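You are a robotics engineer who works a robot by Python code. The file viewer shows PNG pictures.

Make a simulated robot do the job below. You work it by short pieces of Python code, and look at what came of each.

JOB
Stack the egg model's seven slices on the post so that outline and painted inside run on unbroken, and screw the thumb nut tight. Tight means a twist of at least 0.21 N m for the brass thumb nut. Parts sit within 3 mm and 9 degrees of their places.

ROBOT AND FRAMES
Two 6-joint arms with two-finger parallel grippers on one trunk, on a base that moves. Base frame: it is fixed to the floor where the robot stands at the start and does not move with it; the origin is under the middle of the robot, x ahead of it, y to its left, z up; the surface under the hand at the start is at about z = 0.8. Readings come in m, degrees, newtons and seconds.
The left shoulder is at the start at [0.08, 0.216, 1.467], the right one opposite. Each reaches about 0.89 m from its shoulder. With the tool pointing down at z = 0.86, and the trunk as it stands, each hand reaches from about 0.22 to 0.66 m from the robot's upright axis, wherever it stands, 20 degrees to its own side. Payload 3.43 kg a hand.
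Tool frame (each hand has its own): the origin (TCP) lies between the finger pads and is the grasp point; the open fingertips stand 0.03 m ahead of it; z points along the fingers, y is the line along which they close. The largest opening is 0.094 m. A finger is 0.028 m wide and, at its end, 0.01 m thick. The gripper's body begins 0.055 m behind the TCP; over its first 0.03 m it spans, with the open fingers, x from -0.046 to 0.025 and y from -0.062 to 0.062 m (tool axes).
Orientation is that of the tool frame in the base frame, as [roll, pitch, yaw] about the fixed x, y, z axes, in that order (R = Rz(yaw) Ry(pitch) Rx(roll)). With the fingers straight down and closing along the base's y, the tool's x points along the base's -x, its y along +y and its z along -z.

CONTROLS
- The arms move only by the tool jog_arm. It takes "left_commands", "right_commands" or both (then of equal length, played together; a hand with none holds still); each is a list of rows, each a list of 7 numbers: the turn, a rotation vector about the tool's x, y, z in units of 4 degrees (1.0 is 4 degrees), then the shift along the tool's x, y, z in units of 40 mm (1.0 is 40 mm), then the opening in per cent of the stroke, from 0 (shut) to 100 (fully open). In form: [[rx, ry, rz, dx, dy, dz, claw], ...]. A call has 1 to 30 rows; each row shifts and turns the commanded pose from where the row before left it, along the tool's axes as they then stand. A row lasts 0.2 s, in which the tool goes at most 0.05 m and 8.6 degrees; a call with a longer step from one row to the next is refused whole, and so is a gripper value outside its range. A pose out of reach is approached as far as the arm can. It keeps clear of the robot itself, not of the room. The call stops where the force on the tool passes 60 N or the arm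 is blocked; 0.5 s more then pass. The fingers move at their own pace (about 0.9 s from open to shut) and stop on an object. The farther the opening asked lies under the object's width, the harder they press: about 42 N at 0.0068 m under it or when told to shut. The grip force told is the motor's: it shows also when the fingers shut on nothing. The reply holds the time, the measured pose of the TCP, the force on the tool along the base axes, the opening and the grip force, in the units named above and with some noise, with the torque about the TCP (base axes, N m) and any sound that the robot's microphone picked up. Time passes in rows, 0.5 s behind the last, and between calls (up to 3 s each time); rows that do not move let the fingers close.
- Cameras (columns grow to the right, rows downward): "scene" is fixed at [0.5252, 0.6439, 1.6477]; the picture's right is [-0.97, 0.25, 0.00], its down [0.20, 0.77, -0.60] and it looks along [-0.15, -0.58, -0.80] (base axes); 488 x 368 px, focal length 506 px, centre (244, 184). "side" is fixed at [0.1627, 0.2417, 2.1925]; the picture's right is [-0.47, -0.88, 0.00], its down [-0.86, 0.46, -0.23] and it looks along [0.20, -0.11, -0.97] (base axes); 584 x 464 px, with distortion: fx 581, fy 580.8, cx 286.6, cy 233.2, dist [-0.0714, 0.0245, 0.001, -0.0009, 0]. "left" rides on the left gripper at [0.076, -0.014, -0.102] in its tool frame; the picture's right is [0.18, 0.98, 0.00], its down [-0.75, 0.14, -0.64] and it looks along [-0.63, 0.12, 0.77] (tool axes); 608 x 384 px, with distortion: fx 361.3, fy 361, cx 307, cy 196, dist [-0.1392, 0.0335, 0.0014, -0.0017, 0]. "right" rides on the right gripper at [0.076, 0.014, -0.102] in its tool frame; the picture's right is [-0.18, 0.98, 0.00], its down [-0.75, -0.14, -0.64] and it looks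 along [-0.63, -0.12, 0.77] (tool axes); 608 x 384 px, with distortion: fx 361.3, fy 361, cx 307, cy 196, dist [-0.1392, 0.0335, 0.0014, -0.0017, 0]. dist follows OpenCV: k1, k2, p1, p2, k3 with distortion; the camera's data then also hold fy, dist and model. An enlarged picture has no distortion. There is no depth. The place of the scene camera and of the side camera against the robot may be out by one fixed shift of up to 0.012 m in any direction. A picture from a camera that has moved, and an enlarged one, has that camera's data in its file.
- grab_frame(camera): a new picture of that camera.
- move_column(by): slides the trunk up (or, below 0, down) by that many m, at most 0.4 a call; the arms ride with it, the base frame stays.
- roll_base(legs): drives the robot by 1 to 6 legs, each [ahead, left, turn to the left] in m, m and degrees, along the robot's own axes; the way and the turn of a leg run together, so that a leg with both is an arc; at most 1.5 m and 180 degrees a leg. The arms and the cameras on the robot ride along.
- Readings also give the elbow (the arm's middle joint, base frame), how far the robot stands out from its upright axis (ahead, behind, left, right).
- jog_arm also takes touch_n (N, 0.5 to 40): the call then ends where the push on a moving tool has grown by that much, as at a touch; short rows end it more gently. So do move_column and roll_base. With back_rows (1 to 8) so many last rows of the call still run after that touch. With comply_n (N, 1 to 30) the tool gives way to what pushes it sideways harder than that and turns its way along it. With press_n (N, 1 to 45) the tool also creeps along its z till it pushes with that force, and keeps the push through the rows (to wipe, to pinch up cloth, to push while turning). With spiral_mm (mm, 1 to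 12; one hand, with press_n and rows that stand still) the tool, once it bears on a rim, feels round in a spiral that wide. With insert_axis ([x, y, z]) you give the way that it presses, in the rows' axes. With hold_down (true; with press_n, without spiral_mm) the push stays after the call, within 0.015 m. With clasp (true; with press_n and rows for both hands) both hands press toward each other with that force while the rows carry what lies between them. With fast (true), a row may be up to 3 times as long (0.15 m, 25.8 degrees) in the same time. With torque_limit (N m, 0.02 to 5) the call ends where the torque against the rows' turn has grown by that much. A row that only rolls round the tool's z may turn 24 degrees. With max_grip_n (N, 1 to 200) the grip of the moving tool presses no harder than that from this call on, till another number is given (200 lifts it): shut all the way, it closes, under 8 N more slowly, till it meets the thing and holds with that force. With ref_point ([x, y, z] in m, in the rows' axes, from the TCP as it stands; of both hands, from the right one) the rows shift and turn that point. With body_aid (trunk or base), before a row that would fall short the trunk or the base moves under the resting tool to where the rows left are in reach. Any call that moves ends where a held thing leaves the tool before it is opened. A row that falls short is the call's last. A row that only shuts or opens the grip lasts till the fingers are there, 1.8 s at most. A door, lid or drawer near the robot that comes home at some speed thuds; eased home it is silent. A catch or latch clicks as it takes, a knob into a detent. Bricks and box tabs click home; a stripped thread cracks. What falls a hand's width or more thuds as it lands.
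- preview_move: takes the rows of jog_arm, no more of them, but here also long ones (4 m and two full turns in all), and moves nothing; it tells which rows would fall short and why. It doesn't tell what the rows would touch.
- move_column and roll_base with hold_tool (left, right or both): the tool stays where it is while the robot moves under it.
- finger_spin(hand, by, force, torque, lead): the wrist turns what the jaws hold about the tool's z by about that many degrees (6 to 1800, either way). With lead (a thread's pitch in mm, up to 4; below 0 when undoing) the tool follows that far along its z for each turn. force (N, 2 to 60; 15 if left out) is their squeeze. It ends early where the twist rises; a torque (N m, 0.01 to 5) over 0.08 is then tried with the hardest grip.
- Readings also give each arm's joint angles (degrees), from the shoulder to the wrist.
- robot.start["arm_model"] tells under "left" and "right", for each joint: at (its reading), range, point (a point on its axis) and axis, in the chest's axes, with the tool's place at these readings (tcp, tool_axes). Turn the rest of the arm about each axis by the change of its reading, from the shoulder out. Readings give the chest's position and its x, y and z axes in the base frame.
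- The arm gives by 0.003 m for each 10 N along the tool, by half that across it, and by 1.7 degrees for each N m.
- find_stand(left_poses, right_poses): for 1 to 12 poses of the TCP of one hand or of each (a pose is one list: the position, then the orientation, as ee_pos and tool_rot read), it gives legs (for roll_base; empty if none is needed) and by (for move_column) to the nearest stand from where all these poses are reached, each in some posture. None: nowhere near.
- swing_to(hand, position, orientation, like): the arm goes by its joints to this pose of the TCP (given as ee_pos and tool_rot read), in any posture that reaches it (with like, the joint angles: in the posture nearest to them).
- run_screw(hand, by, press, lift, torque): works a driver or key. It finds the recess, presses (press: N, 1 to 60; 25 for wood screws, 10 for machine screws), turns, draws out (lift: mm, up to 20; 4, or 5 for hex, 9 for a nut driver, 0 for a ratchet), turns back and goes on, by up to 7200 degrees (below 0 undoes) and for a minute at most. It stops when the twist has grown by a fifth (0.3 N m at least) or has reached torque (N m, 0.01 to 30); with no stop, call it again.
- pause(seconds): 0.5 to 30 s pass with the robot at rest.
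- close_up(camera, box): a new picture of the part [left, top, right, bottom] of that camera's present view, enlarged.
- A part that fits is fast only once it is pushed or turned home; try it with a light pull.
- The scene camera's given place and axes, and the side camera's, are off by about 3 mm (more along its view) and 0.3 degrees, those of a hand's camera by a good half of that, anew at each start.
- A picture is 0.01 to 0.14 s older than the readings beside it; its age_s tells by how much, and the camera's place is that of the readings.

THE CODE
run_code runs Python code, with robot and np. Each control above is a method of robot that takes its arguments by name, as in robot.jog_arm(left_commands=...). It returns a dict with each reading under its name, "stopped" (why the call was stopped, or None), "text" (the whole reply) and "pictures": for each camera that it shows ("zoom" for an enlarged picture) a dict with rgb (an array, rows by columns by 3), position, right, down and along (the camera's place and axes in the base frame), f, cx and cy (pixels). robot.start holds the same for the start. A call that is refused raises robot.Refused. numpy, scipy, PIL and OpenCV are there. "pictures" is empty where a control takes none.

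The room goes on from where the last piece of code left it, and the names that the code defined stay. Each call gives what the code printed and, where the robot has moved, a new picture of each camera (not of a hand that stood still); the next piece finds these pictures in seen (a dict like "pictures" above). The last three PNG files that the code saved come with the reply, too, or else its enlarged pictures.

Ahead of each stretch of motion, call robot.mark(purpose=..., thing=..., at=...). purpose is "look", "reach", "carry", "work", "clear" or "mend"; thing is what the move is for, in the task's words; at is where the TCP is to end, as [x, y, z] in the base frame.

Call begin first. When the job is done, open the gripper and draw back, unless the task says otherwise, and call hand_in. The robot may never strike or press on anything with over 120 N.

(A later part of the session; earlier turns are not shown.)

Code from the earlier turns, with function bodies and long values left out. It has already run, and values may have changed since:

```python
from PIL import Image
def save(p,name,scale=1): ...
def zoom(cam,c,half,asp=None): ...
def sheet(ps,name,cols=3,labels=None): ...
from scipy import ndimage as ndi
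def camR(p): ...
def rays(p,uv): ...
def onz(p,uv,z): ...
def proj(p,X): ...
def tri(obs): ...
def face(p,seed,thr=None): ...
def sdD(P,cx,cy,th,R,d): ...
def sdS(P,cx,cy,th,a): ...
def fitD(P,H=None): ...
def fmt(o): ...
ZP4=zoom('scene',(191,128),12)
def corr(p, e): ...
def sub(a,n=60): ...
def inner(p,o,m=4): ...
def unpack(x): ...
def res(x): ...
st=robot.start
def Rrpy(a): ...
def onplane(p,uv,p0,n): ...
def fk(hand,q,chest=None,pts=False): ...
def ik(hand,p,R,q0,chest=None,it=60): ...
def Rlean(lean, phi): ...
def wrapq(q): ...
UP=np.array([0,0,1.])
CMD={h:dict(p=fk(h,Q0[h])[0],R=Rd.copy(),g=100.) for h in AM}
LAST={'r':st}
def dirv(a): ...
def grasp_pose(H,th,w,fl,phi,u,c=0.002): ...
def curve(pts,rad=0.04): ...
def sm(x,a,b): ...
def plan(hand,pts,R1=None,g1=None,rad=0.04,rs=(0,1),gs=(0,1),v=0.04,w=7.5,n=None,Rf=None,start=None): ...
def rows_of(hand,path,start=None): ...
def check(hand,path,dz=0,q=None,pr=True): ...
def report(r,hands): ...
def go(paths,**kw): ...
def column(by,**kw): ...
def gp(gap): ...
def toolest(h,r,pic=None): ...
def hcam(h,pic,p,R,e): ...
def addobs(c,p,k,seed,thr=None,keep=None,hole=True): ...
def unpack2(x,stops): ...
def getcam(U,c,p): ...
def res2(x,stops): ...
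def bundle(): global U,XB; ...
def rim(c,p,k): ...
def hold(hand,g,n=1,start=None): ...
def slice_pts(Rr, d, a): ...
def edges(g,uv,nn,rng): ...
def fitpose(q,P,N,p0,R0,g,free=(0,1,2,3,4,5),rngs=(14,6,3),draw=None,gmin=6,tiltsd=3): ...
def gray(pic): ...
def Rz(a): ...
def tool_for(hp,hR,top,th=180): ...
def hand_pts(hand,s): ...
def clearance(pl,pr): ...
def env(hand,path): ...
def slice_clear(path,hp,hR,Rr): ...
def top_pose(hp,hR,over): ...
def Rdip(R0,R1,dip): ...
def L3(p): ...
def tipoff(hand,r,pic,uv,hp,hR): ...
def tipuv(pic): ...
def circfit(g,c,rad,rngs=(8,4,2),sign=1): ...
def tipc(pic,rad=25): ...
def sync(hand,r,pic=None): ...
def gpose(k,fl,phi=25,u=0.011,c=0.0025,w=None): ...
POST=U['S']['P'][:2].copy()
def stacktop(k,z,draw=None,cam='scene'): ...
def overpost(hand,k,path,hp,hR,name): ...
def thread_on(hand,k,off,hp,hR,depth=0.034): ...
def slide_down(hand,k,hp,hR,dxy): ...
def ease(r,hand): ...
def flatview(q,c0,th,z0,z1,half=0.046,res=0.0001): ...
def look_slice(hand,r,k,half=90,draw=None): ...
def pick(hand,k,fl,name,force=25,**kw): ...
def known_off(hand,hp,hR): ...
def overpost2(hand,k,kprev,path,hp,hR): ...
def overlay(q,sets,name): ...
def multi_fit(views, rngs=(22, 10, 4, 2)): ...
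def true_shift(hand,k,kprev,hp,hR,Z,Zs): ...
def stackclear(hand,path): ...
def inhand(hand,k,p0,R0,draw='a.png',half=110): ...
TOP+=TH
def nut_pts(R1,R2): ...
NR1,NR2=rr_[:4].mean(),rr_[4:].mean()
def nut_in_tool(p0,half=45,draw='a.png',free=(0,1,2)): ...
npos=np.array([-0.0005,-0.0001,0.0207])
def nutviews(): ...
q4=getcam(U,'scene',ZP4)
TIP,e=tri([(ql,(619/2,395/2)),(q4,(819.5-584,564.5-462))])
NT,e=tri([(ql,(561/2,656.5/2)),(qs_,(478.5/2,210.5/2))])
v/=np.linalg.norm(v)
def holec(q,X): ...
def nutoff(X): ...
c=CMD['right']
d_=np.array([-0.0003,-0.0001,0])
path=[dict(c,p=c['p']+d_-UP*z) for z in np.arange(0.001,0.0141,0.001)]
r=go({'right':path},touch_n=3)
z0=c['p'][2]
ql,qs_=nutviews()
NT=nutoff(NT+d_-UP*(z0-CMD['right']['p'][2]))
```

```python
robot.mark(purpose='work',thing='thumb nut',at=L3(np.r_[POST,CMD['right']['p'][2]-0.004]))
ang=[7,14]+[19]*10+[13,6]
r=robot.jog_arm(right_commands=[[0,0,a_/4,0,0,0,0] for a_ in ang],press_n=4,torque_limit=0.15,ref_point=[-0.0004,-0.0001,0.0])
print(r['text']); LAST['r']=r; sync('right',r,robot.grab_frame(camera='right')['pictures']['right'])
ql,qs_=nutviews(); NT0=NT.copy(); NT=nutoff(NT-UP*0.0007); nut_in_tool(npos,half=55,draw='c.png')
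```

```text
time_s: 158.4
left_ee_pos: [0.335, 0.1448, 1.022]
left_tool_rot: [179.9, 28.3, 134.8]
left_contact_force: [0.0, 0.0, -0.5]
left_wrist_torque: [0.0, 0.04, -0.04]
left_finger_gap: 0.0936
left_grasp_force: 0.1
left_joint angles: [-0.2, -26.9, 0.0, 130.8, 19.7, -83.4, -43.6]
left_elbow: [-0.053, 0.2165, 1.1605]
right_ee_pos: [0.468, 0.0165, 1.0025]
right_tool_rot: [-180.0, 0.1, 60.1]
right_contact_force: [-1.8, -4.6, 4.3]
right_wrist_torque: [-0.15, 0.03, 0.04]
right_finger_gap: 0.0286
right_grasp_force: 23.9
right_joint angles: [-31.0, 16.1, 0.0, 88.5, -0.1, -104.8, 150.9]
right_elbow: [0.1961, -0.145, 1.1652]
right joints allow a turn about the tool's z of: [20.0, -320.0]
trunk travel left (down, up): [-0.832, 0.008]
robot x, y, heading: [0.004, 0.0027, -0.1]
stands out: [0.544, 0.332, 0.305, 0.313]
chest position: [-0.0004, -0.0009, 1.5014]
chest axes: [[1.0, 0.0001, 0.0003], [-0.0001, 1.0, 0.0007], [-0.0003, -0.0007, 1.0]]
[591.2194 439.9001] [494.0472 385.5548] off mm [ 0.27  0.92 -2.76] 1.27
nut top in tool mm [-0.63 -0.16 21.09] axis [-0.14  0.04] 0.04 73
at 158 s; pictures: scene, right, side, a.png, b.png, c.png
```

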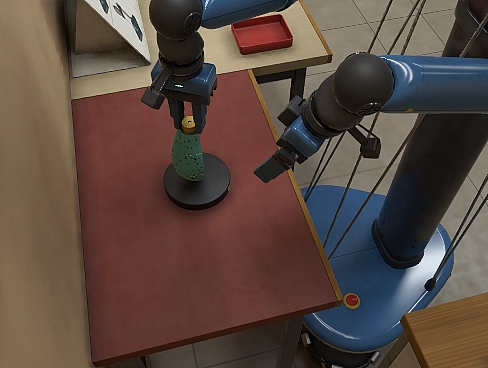

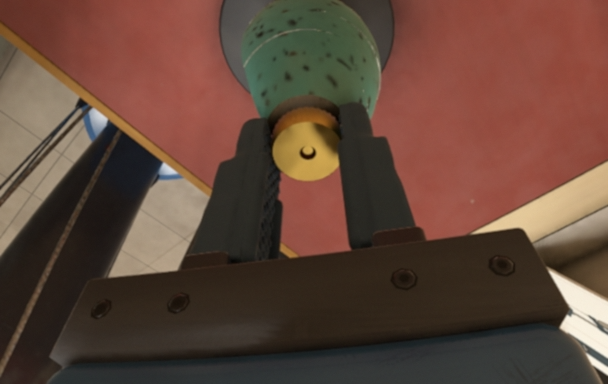

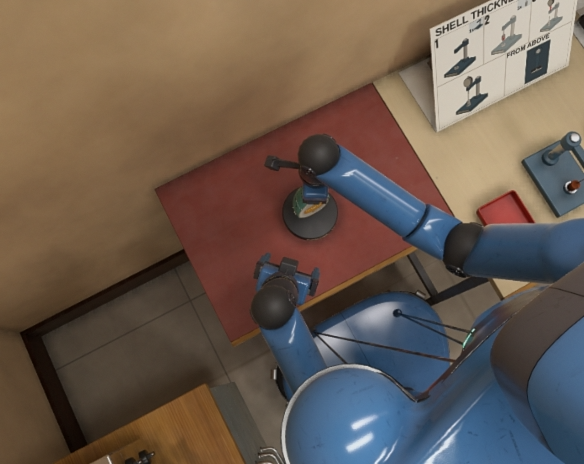

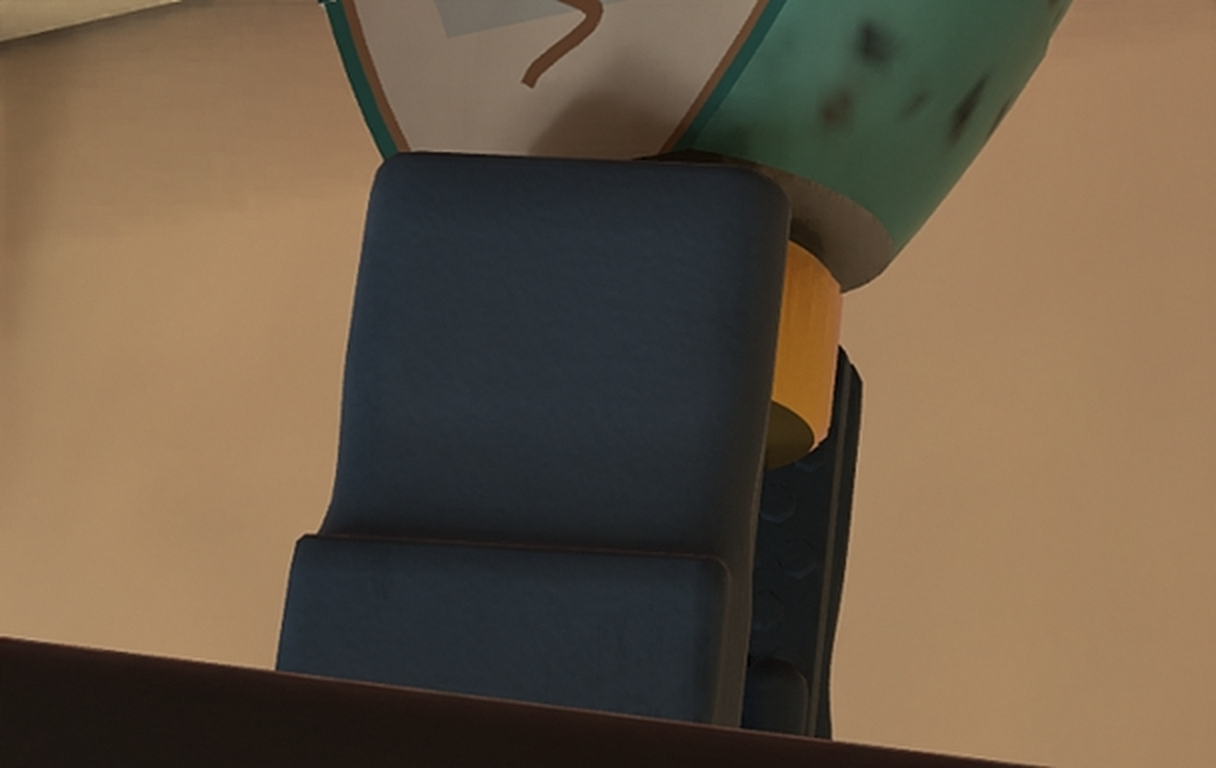

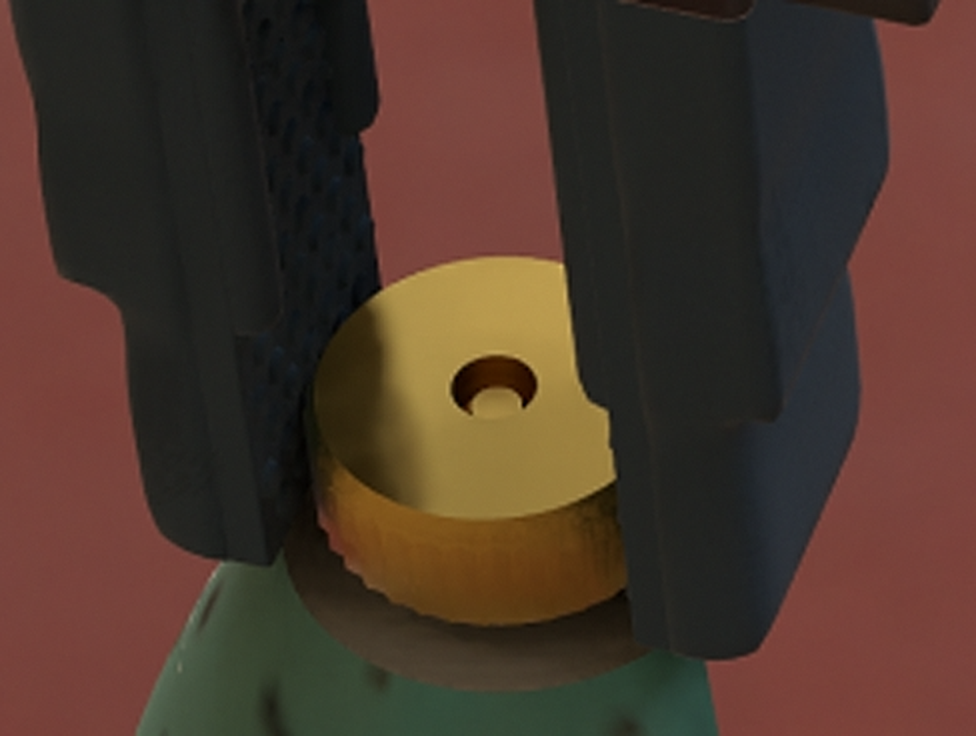

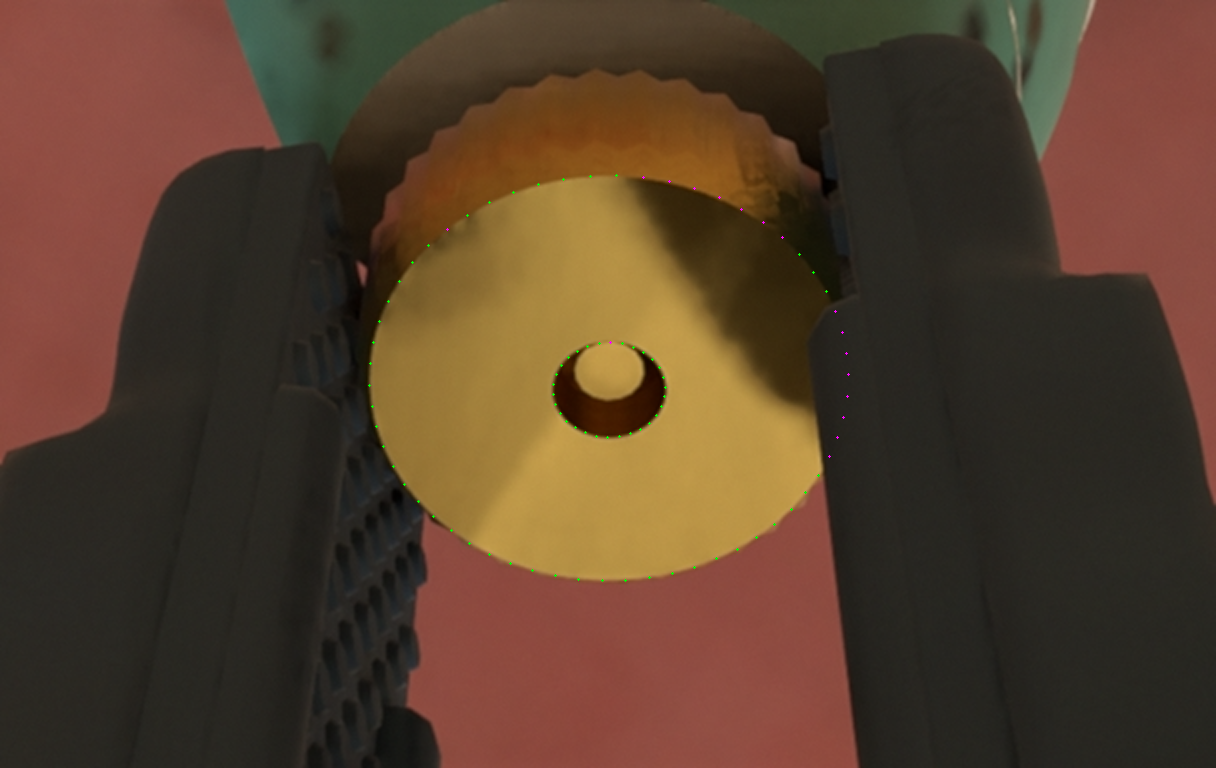

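```python
c=CMD['right']; s1=dict(c,p=c['p']+[-0.0003,-0.0008,0.0008],g=gp(0.038))
rows=rows_of('right',[s1])+[[0,0,0,0,0,0,s1['g']]]+[[0,0,-a_/4,0,0,0,s1['g']] for a_ in (12,23,23,23,19,10)]
r=robot.jog_arm(right_commands=rows); LAST['r']=r; sync('right',r,robot.grab_frame(camera='right')['pictures']['right']); CMD['right']['g']=s1['g']; report(r,['right'])
n1,_=nut_in_tool(npos,half=55,draw=None)
if np.linalg.norm(n1[:2])<0.001 and 0.0195<n1[2]<0.0225:
    r=robot.finger_spin(hand='right',by=1800,force=15,torque=0.28,lead=1.0); print(r['text']); LAST['r']=r
    sync('right',r,robot.grab_frame(camera='right')['pictures']['right'])
    ql,qs_=nutviews(); nut_in_tool(npos,half=55,draw='c.png')
```

```text
t 160.5 stopped: None chest [-0.0004, -0.0001, 1.5011]
  right [0.4678 0.0179 1.0024] err mm [ 0.3 -0.2 -0.4] deg [-0.06  0.03  0.04] F [-0.5, -0.5, -0.8] T [0.01, -0.03, -0.02] gap 0.0375 0.0 q [-31.1, 15.9, 0.0, 88.7, 0.0, -104.4, 41.0]
nut top in tool mm [-1.57 -1.33 20.06] axis [-0.21  0.07] 0.15 85
at 160 s; pictures: scene, right, side, 314_zoom.png
```

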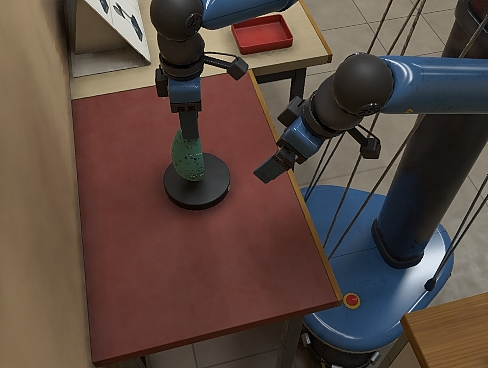

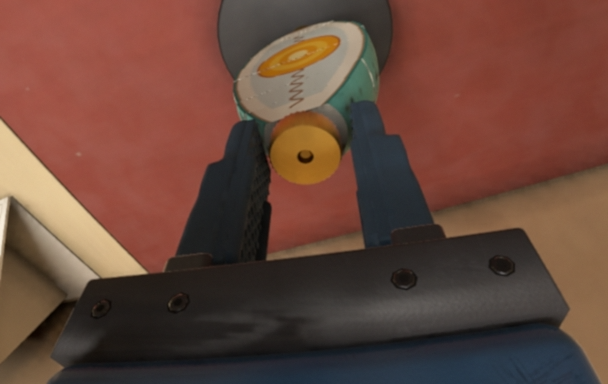

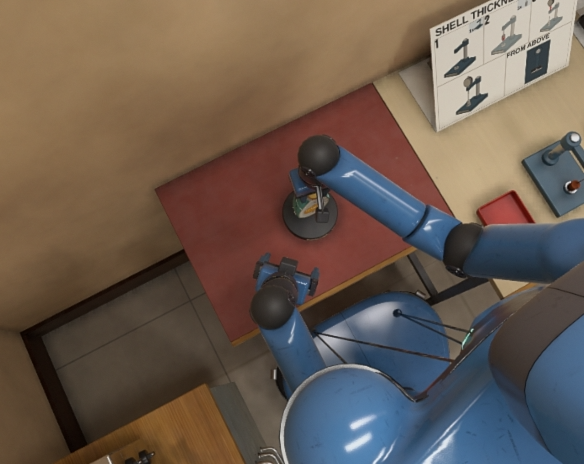

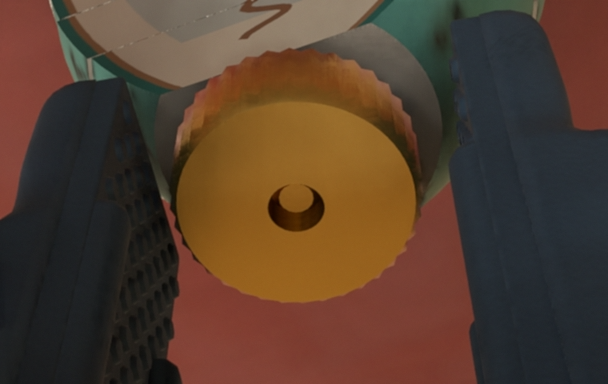

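```python
g_=CMD['right']['g']
r=robot.jog_arm(right_commands=[[0,0,0,-0.0013/0.04,-0.0012/0.04,-0.0008/0.04,g_]]); sync('right',r,robot.grab_frame(camera='right')['pictures']['right']); report(r,['right'])
n1,_=nut_in_tool(npos,half=55,draw=None)
ZB0=zoom('side',(311,210),38)
if np.linalg.norm(n1[:2]-[-0.0002,-0.00015])<0.0009 and 0.0195<n1[2]<0.0225:
    r=robot.finger_spin(hand='right',by=1800,force=15,torque=0.28,lead=1.0); print(r['text']); LAST['r']=r
    sync('right',r,robot.grab_frame(camera='right')['pictures']['right'])
    ql,qs_=nutviews(); nut_in_tool(npos,half=55,draw='c.png')
```

```text
t 161.0 stopped: None chest [-0.0004, -0.0002, 1.5011]
  right [0.4691 0.0152 1.0035] err mm [ 0.3 -0.6 -0.2] deg [-0.   -0.04 -0.04] F [-0.8, 0.6, 0.3] T [0.0, -0.02, 0.0] gap 0.0375 0.0 q [-30.7, 16.1, 0.0, 88.7, 0.0, -104.6, 40.6]
nut top in tool mm [ 0.81 -0.18 21.67] axis [-0.16  0.1 ] 0.21 85
at 161 s; pictures: scene, side, 318_zoom.png, 319_zoom.png
```

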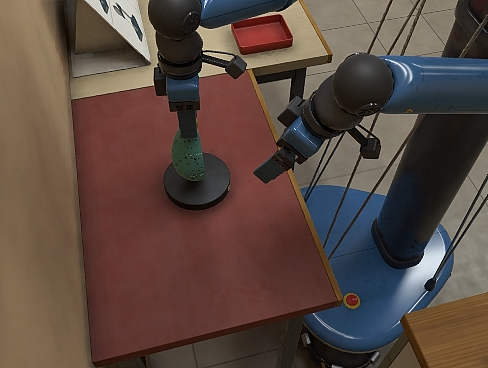

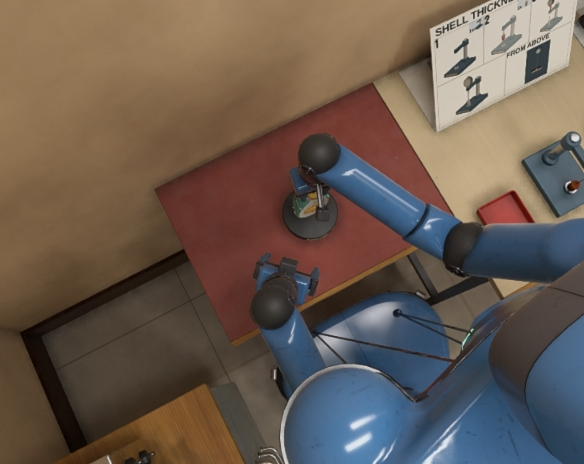

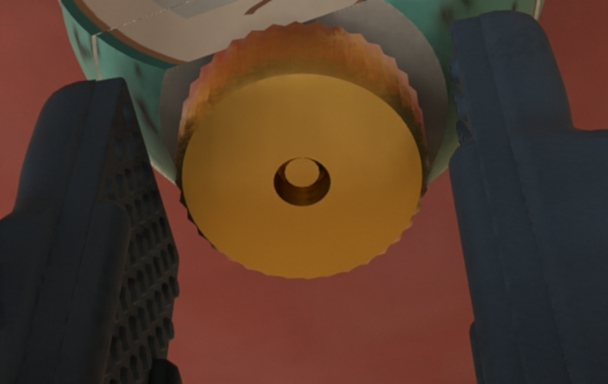

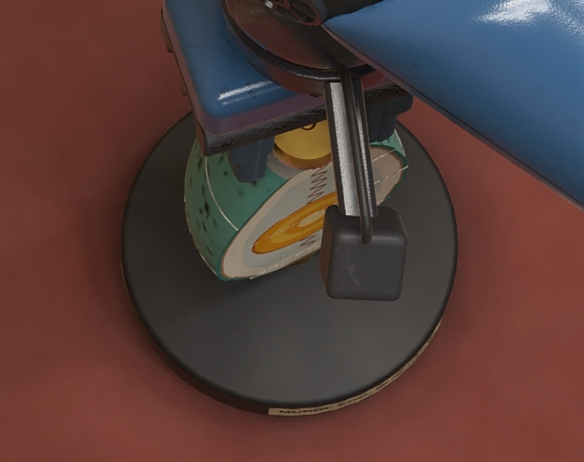

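```python
r=robot.finger_spin(hand='right',by=1800,force=15,torque=0.28,lead=1.0); print(r['text']); LAST['r']=r
sync('right',r,robot.grab_frame(camera='right')['pictures']['right'])
ql,qs_=nutviews(); n1,_=nut_in_tool(npos,half=55,draw='c.png')
```

```text
time_s: 224.2
left_ee_pos: [0.3355, 0.1455, 1.0205]
left_tool_rot: [-179.9, 28.2, 134.9]
left_contact_force: [0.4, -0.4, 0.3]
left_mean force: [-0.03, -0.25, -0.15]
left_wrist_torque: [0.0, 0.02, -0.01]
left_finger_gap: 0.0936
left_grasp_force: 0.1
left_joint angles: [-0.2, -26.9, 0.0, 130.8, 19.7, -83.4, -43.6]
left_elbow: [-0.053, 0.2165, 1.1605]
right_ee_pos: [0.4679, 0.0174, 0.999]
right_tool_rot: [-179.9, -0.4, -161.8]
right_contact_force: [0.3, 0.4, 0.1]
right_mean force: [0.04, 0.04, 0.38]
right_wrist_torque: [-0.01, 0.01, 0.02]
right_finger_gap: 0.0456
right_grasp_force: 0.2
right_joint angles: [-30.9, 16.3, 0.0, 87.7, 0.0, -104.4, 12.6]
right_elbow: [0.1976, -0.1431, 1.1654]
trunk travel left (down, up): [-0.832, 0.008]
robot x, y, heading: [0.004, 0.0027, -0.1]
stands out: [0.523, 0.332, 0.305, 0.311]
chest position: [-0.0003, -0.0001, 1.5011]
chest axes: [[1.0, 0.0, -0.0002], [0.0, 1.0, -0.0001], [0.0002, 0.0001, 1.0]]
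fingers rolled: 1232.0
strokes: 10
stopped: the twist at the wrist rose to the torque asked for
nut top in tool mm [-0.52 -0.15 20.81] axis [ 0.44 -0.05] 0.19 90
at 224 s; pictures: scene, right, side, a.png, b.png, c.png
```

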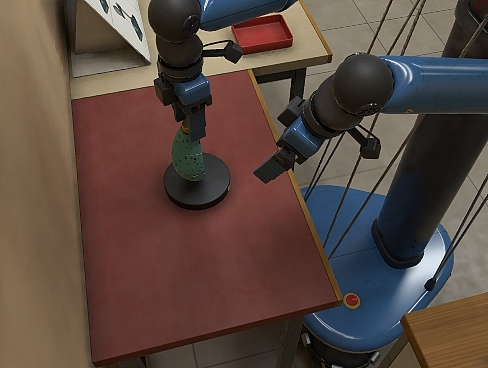

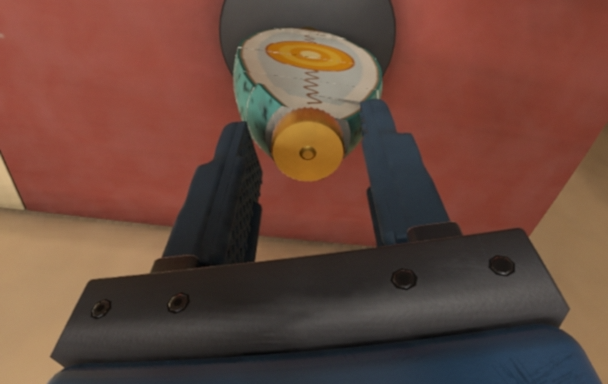

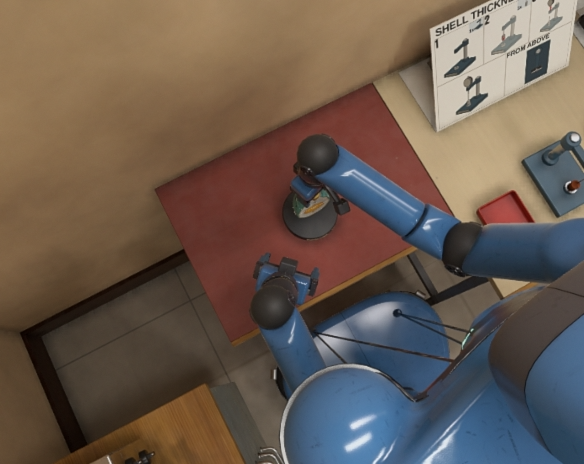

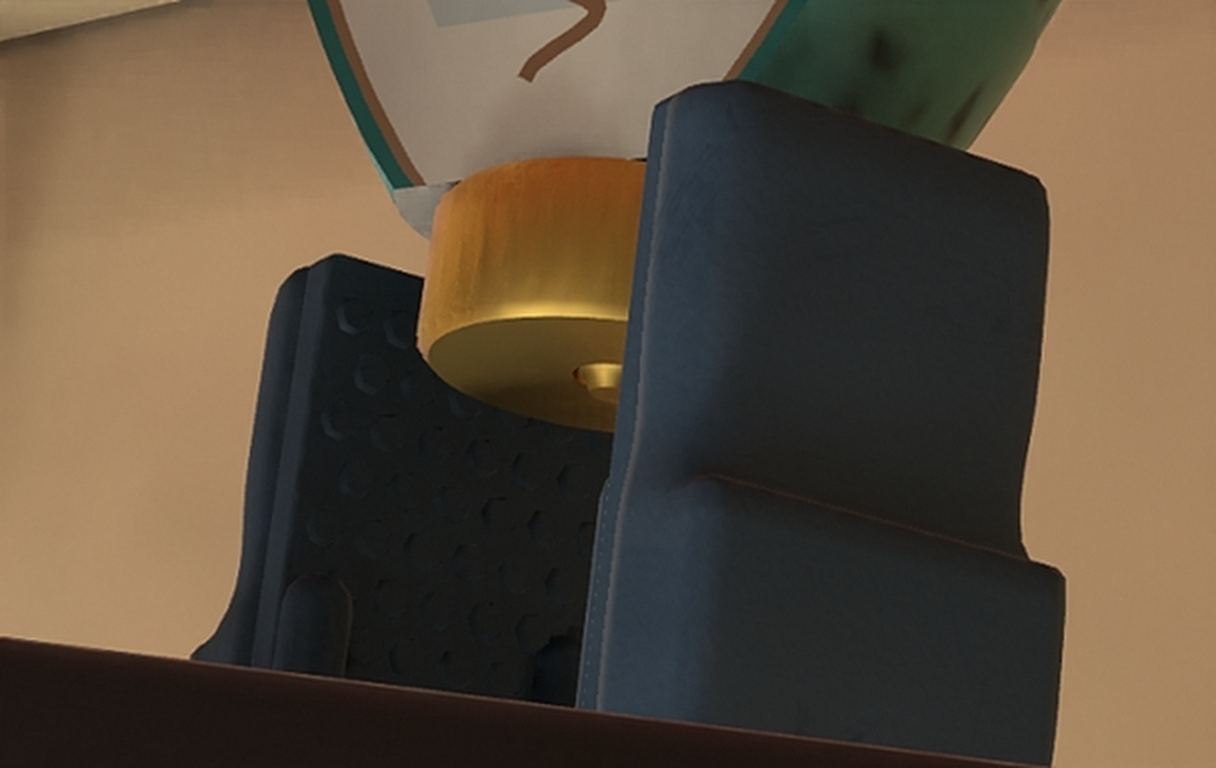

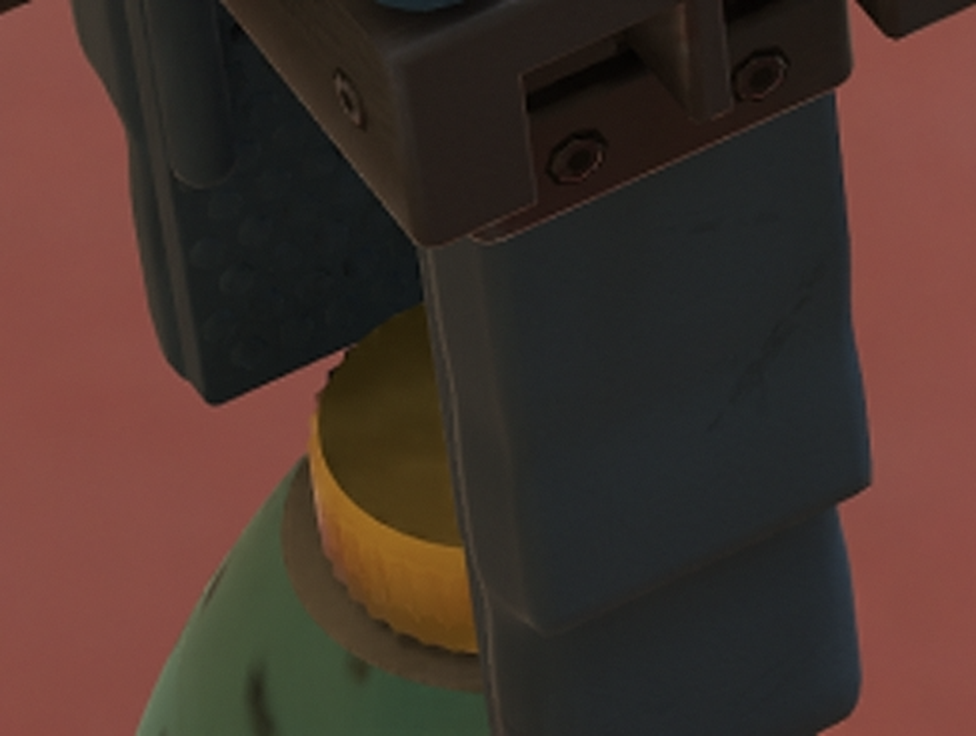

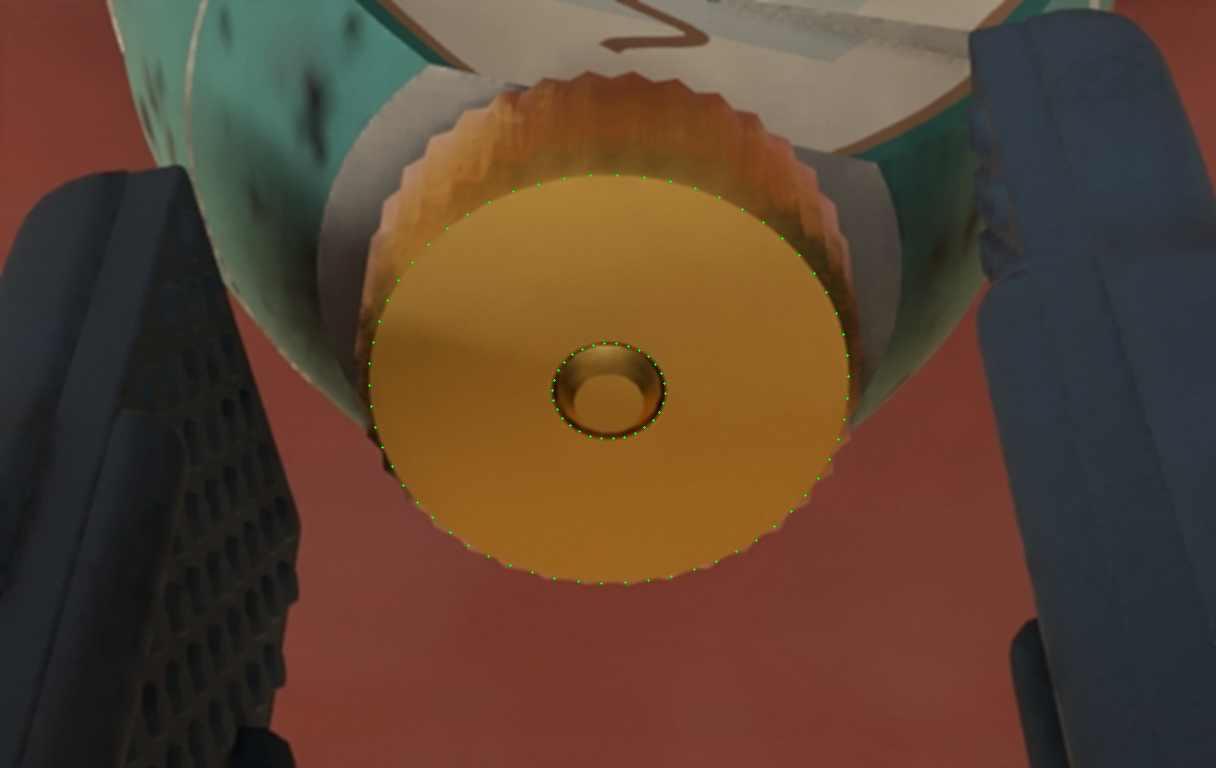

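```python
c=CMD['right']; full=hcam('right',st['pictures']['right'],np.zeros(3),np.eye(3),U['E']['right'])
pic=zoom('right',proj(full,npos)[0],55); q=hcam('right',pic,c['p'],c['R'],U['E']['right'])
X=onz(q,[(432/2,66/2),(879/2,165/2)],TOP); print(X,np.degrees(np.arctan2(*(X[1]-X[0])[:2])),np.linalg.norm(X[1]-X[0]))
save(zoom('right',(308,85),65),'a.png',2)
cl_=CMD['left']; Zl=zoom('left',(288,155),82); Image.fromarray(np.asarray(Zl['rgb']).astype(np.uint8)[::-1,::-1]).resize((1216,768),Image.LANCZOS).save('b.png')
save(zoom('side',(311,210),38),'c.png',2)
```

```text
[[0.455  0.0048 0.9672]
 [0.4577 0.0319 0.9672]] 5.669113876443846 0.0272752048423629
at 224 s; pictures: a.png, b.png, c.png
```

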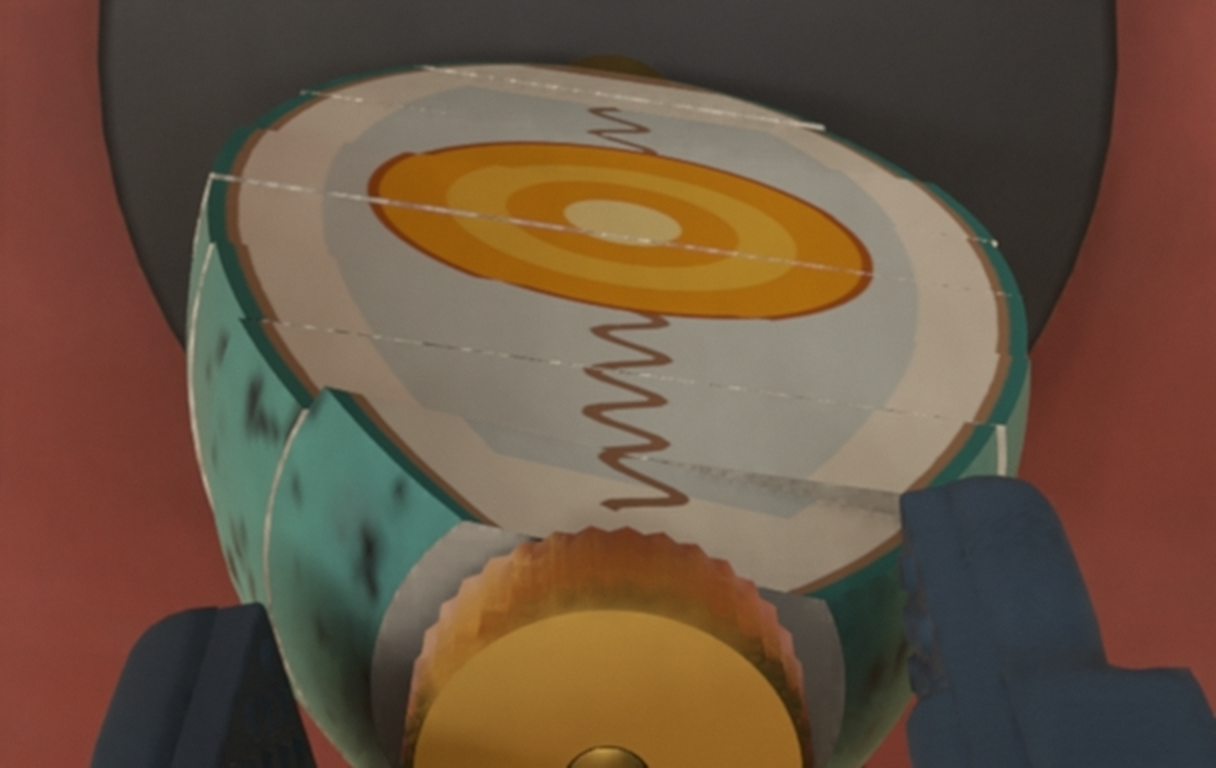

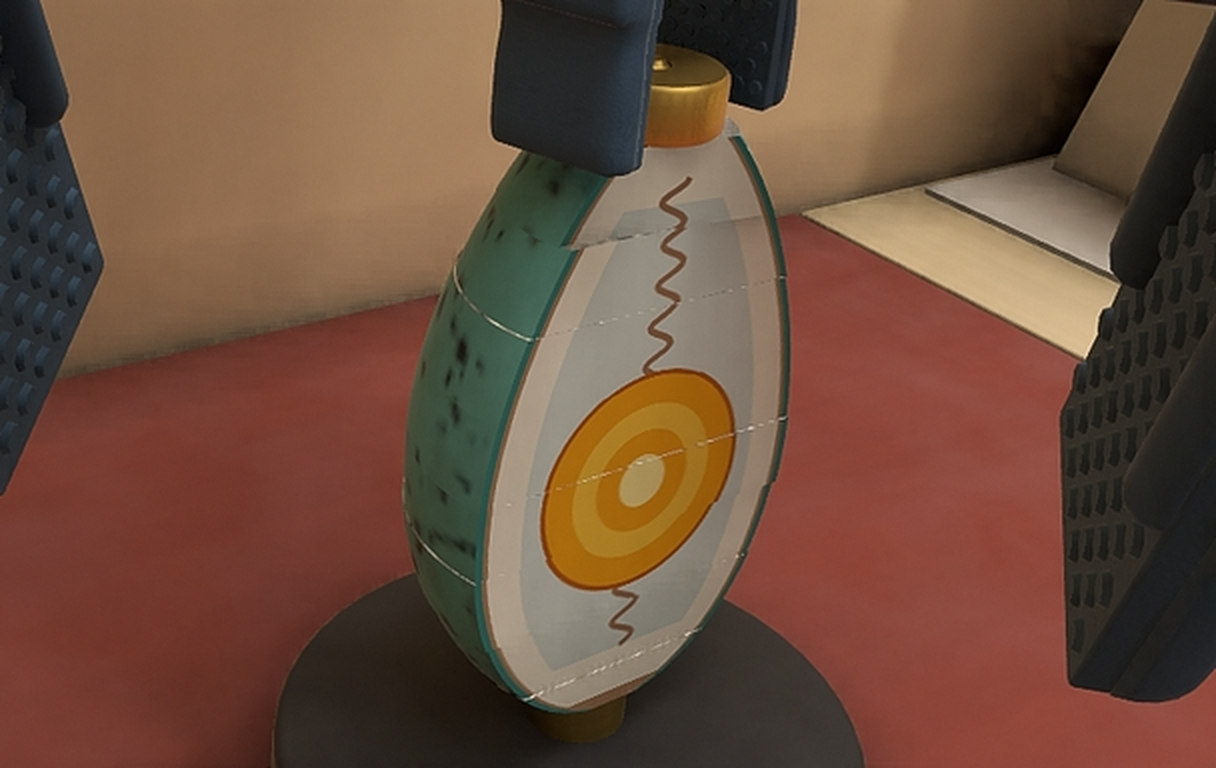

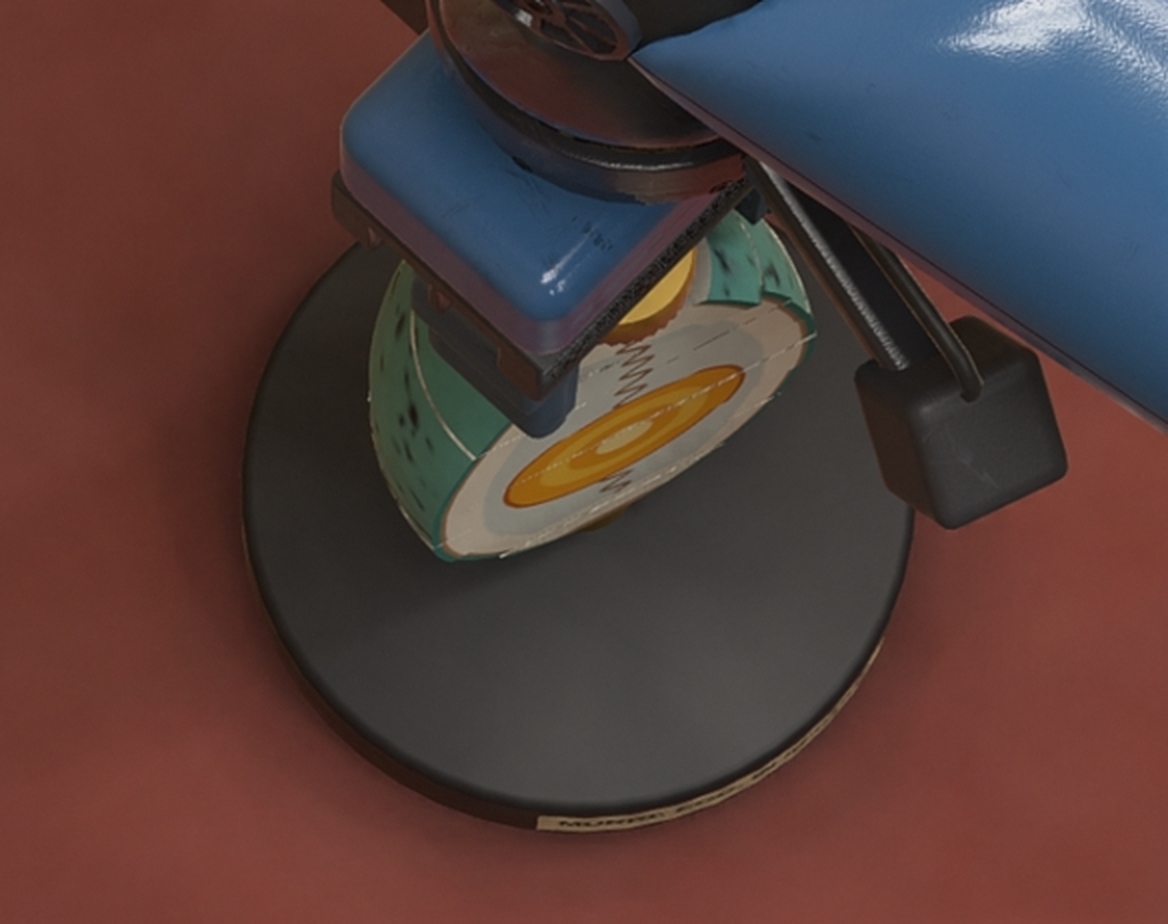

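```python
CMD['right']['g']=gp(0.0456); c=CMD['right']; end=c['p']+[-0.06,-0.15,0.04]
path=plan('right',[c['p']+UP*0.04,end],Rlean(18,-8),100,rad=0.015,gs=(0,0.25),rs=(0.15,1),v=0.025)
check('right',path); tx=robot.preview_move(right_commands=rows_of('right',path))['text']; print(tx); assert tx.startswith('every')
robot.mark(purpose='clear',thing='thumb nut',at=L3(end))
r=go({'right':path})
Zl=zoom('left',(288,150),88); Image.fromarray(np.asarray(Zl['rgb']).astype(np.uint8)[::-1,::-1]).resize((1216,768),Image.LANCZOS).save('a.png')
save(zoom('scene',(192,160),52),'b.png',2); save(zoom('side',(311,210),38),'c.png',2)
```

```text
right 10 margins [9, 6, 4, 3, 4, 4, 5, 6, 7, 7] q [ -14.   -4.    0.  120.    1. -108.   -4.]
every row is in reach
t 226.6 stopped: None chest [-0.0004, -0.0001, 1.5011]
  right [ 0.4086 -0.1328  1.0389] err mm [ 0.6  0.1 -0.8] deg [-0.03  0.1   0.  ] F [-0.2, 0.1, 0.3] T [0.0, -0.03, 0.02] gap 0.0938 0.0 q [-13.8, -4.5, 0.0, 120.2, 0.7, -108.0, -4.0]
at 227 s; pictures: scene, right, side, a.png, b.png, c.png
```

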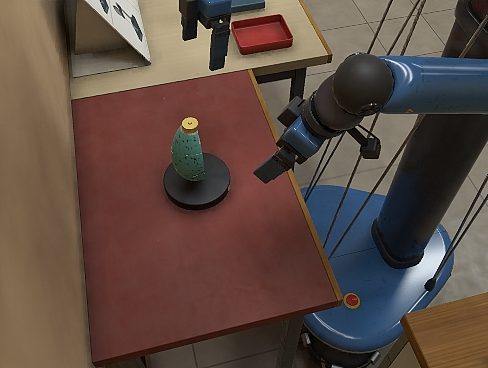

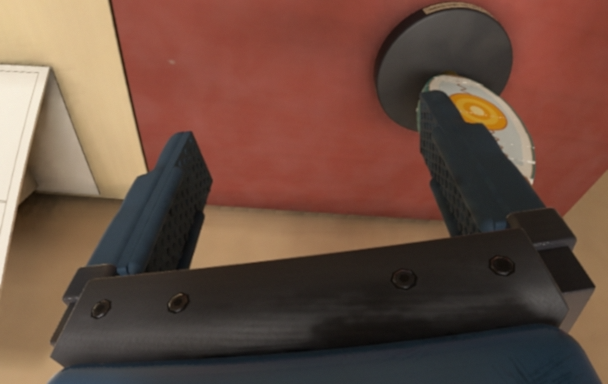

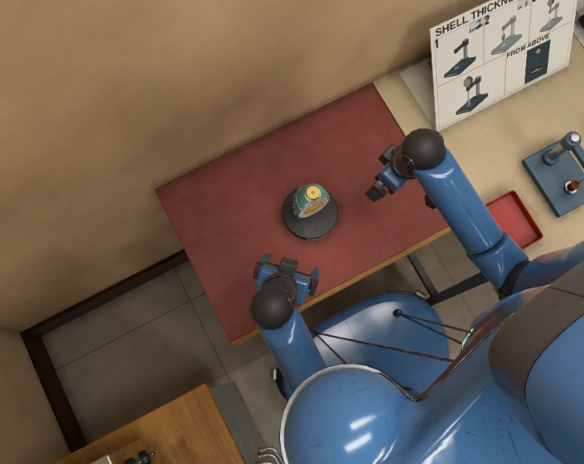

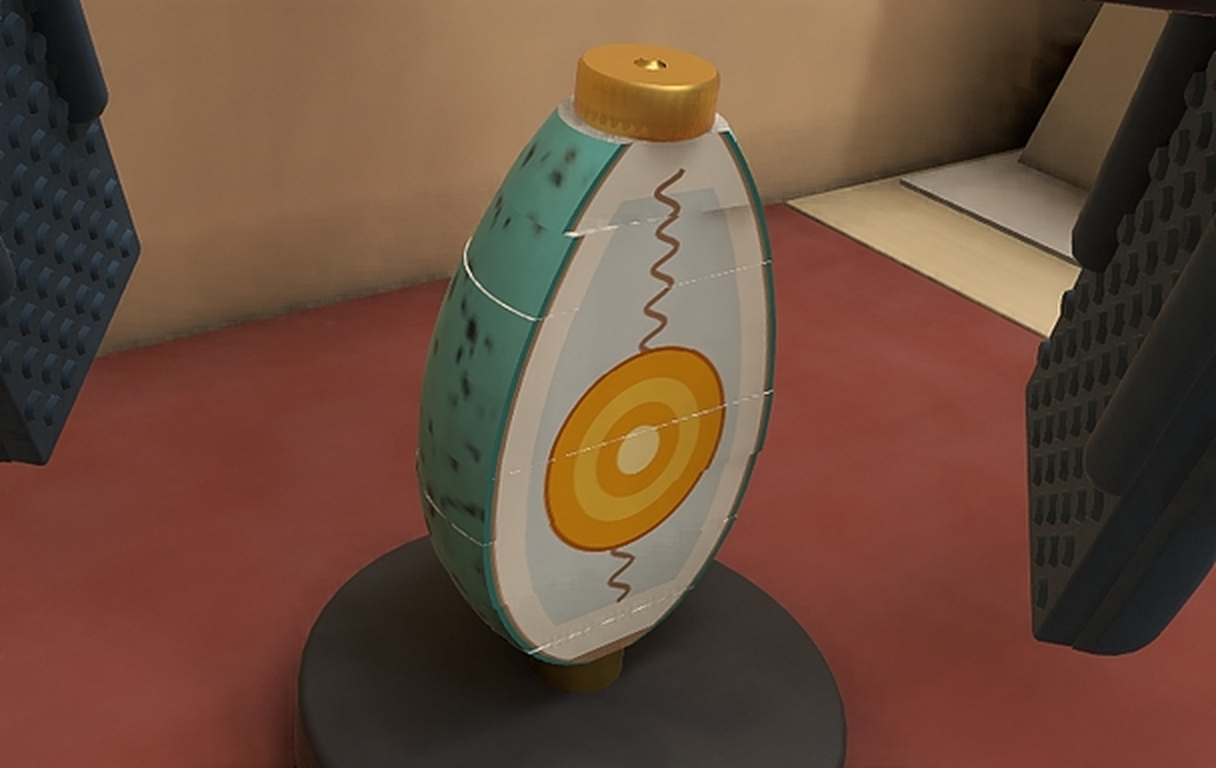

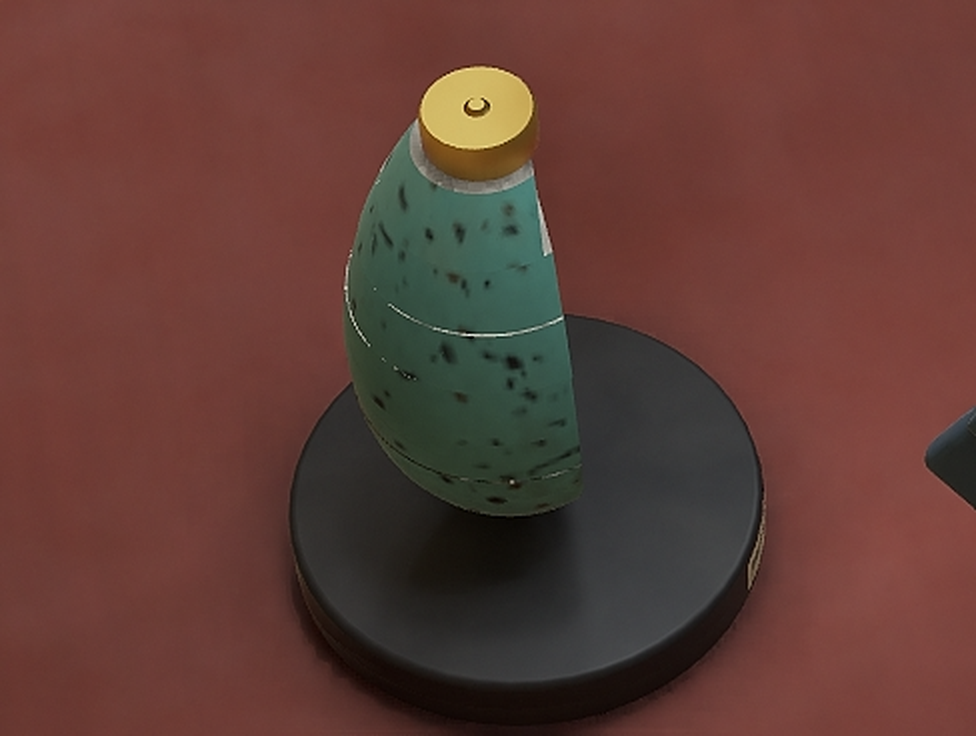

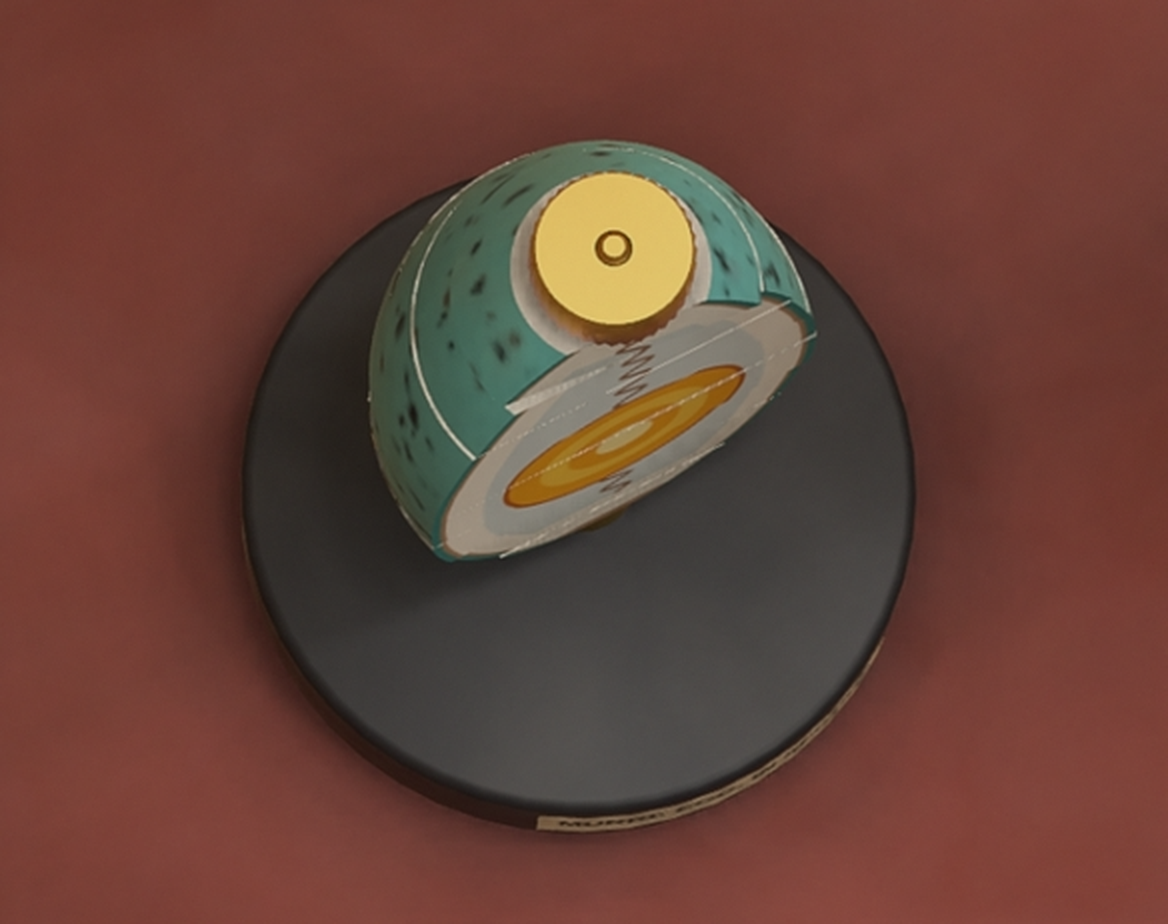

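Request:
hand_in()

```text
Handed in.
```

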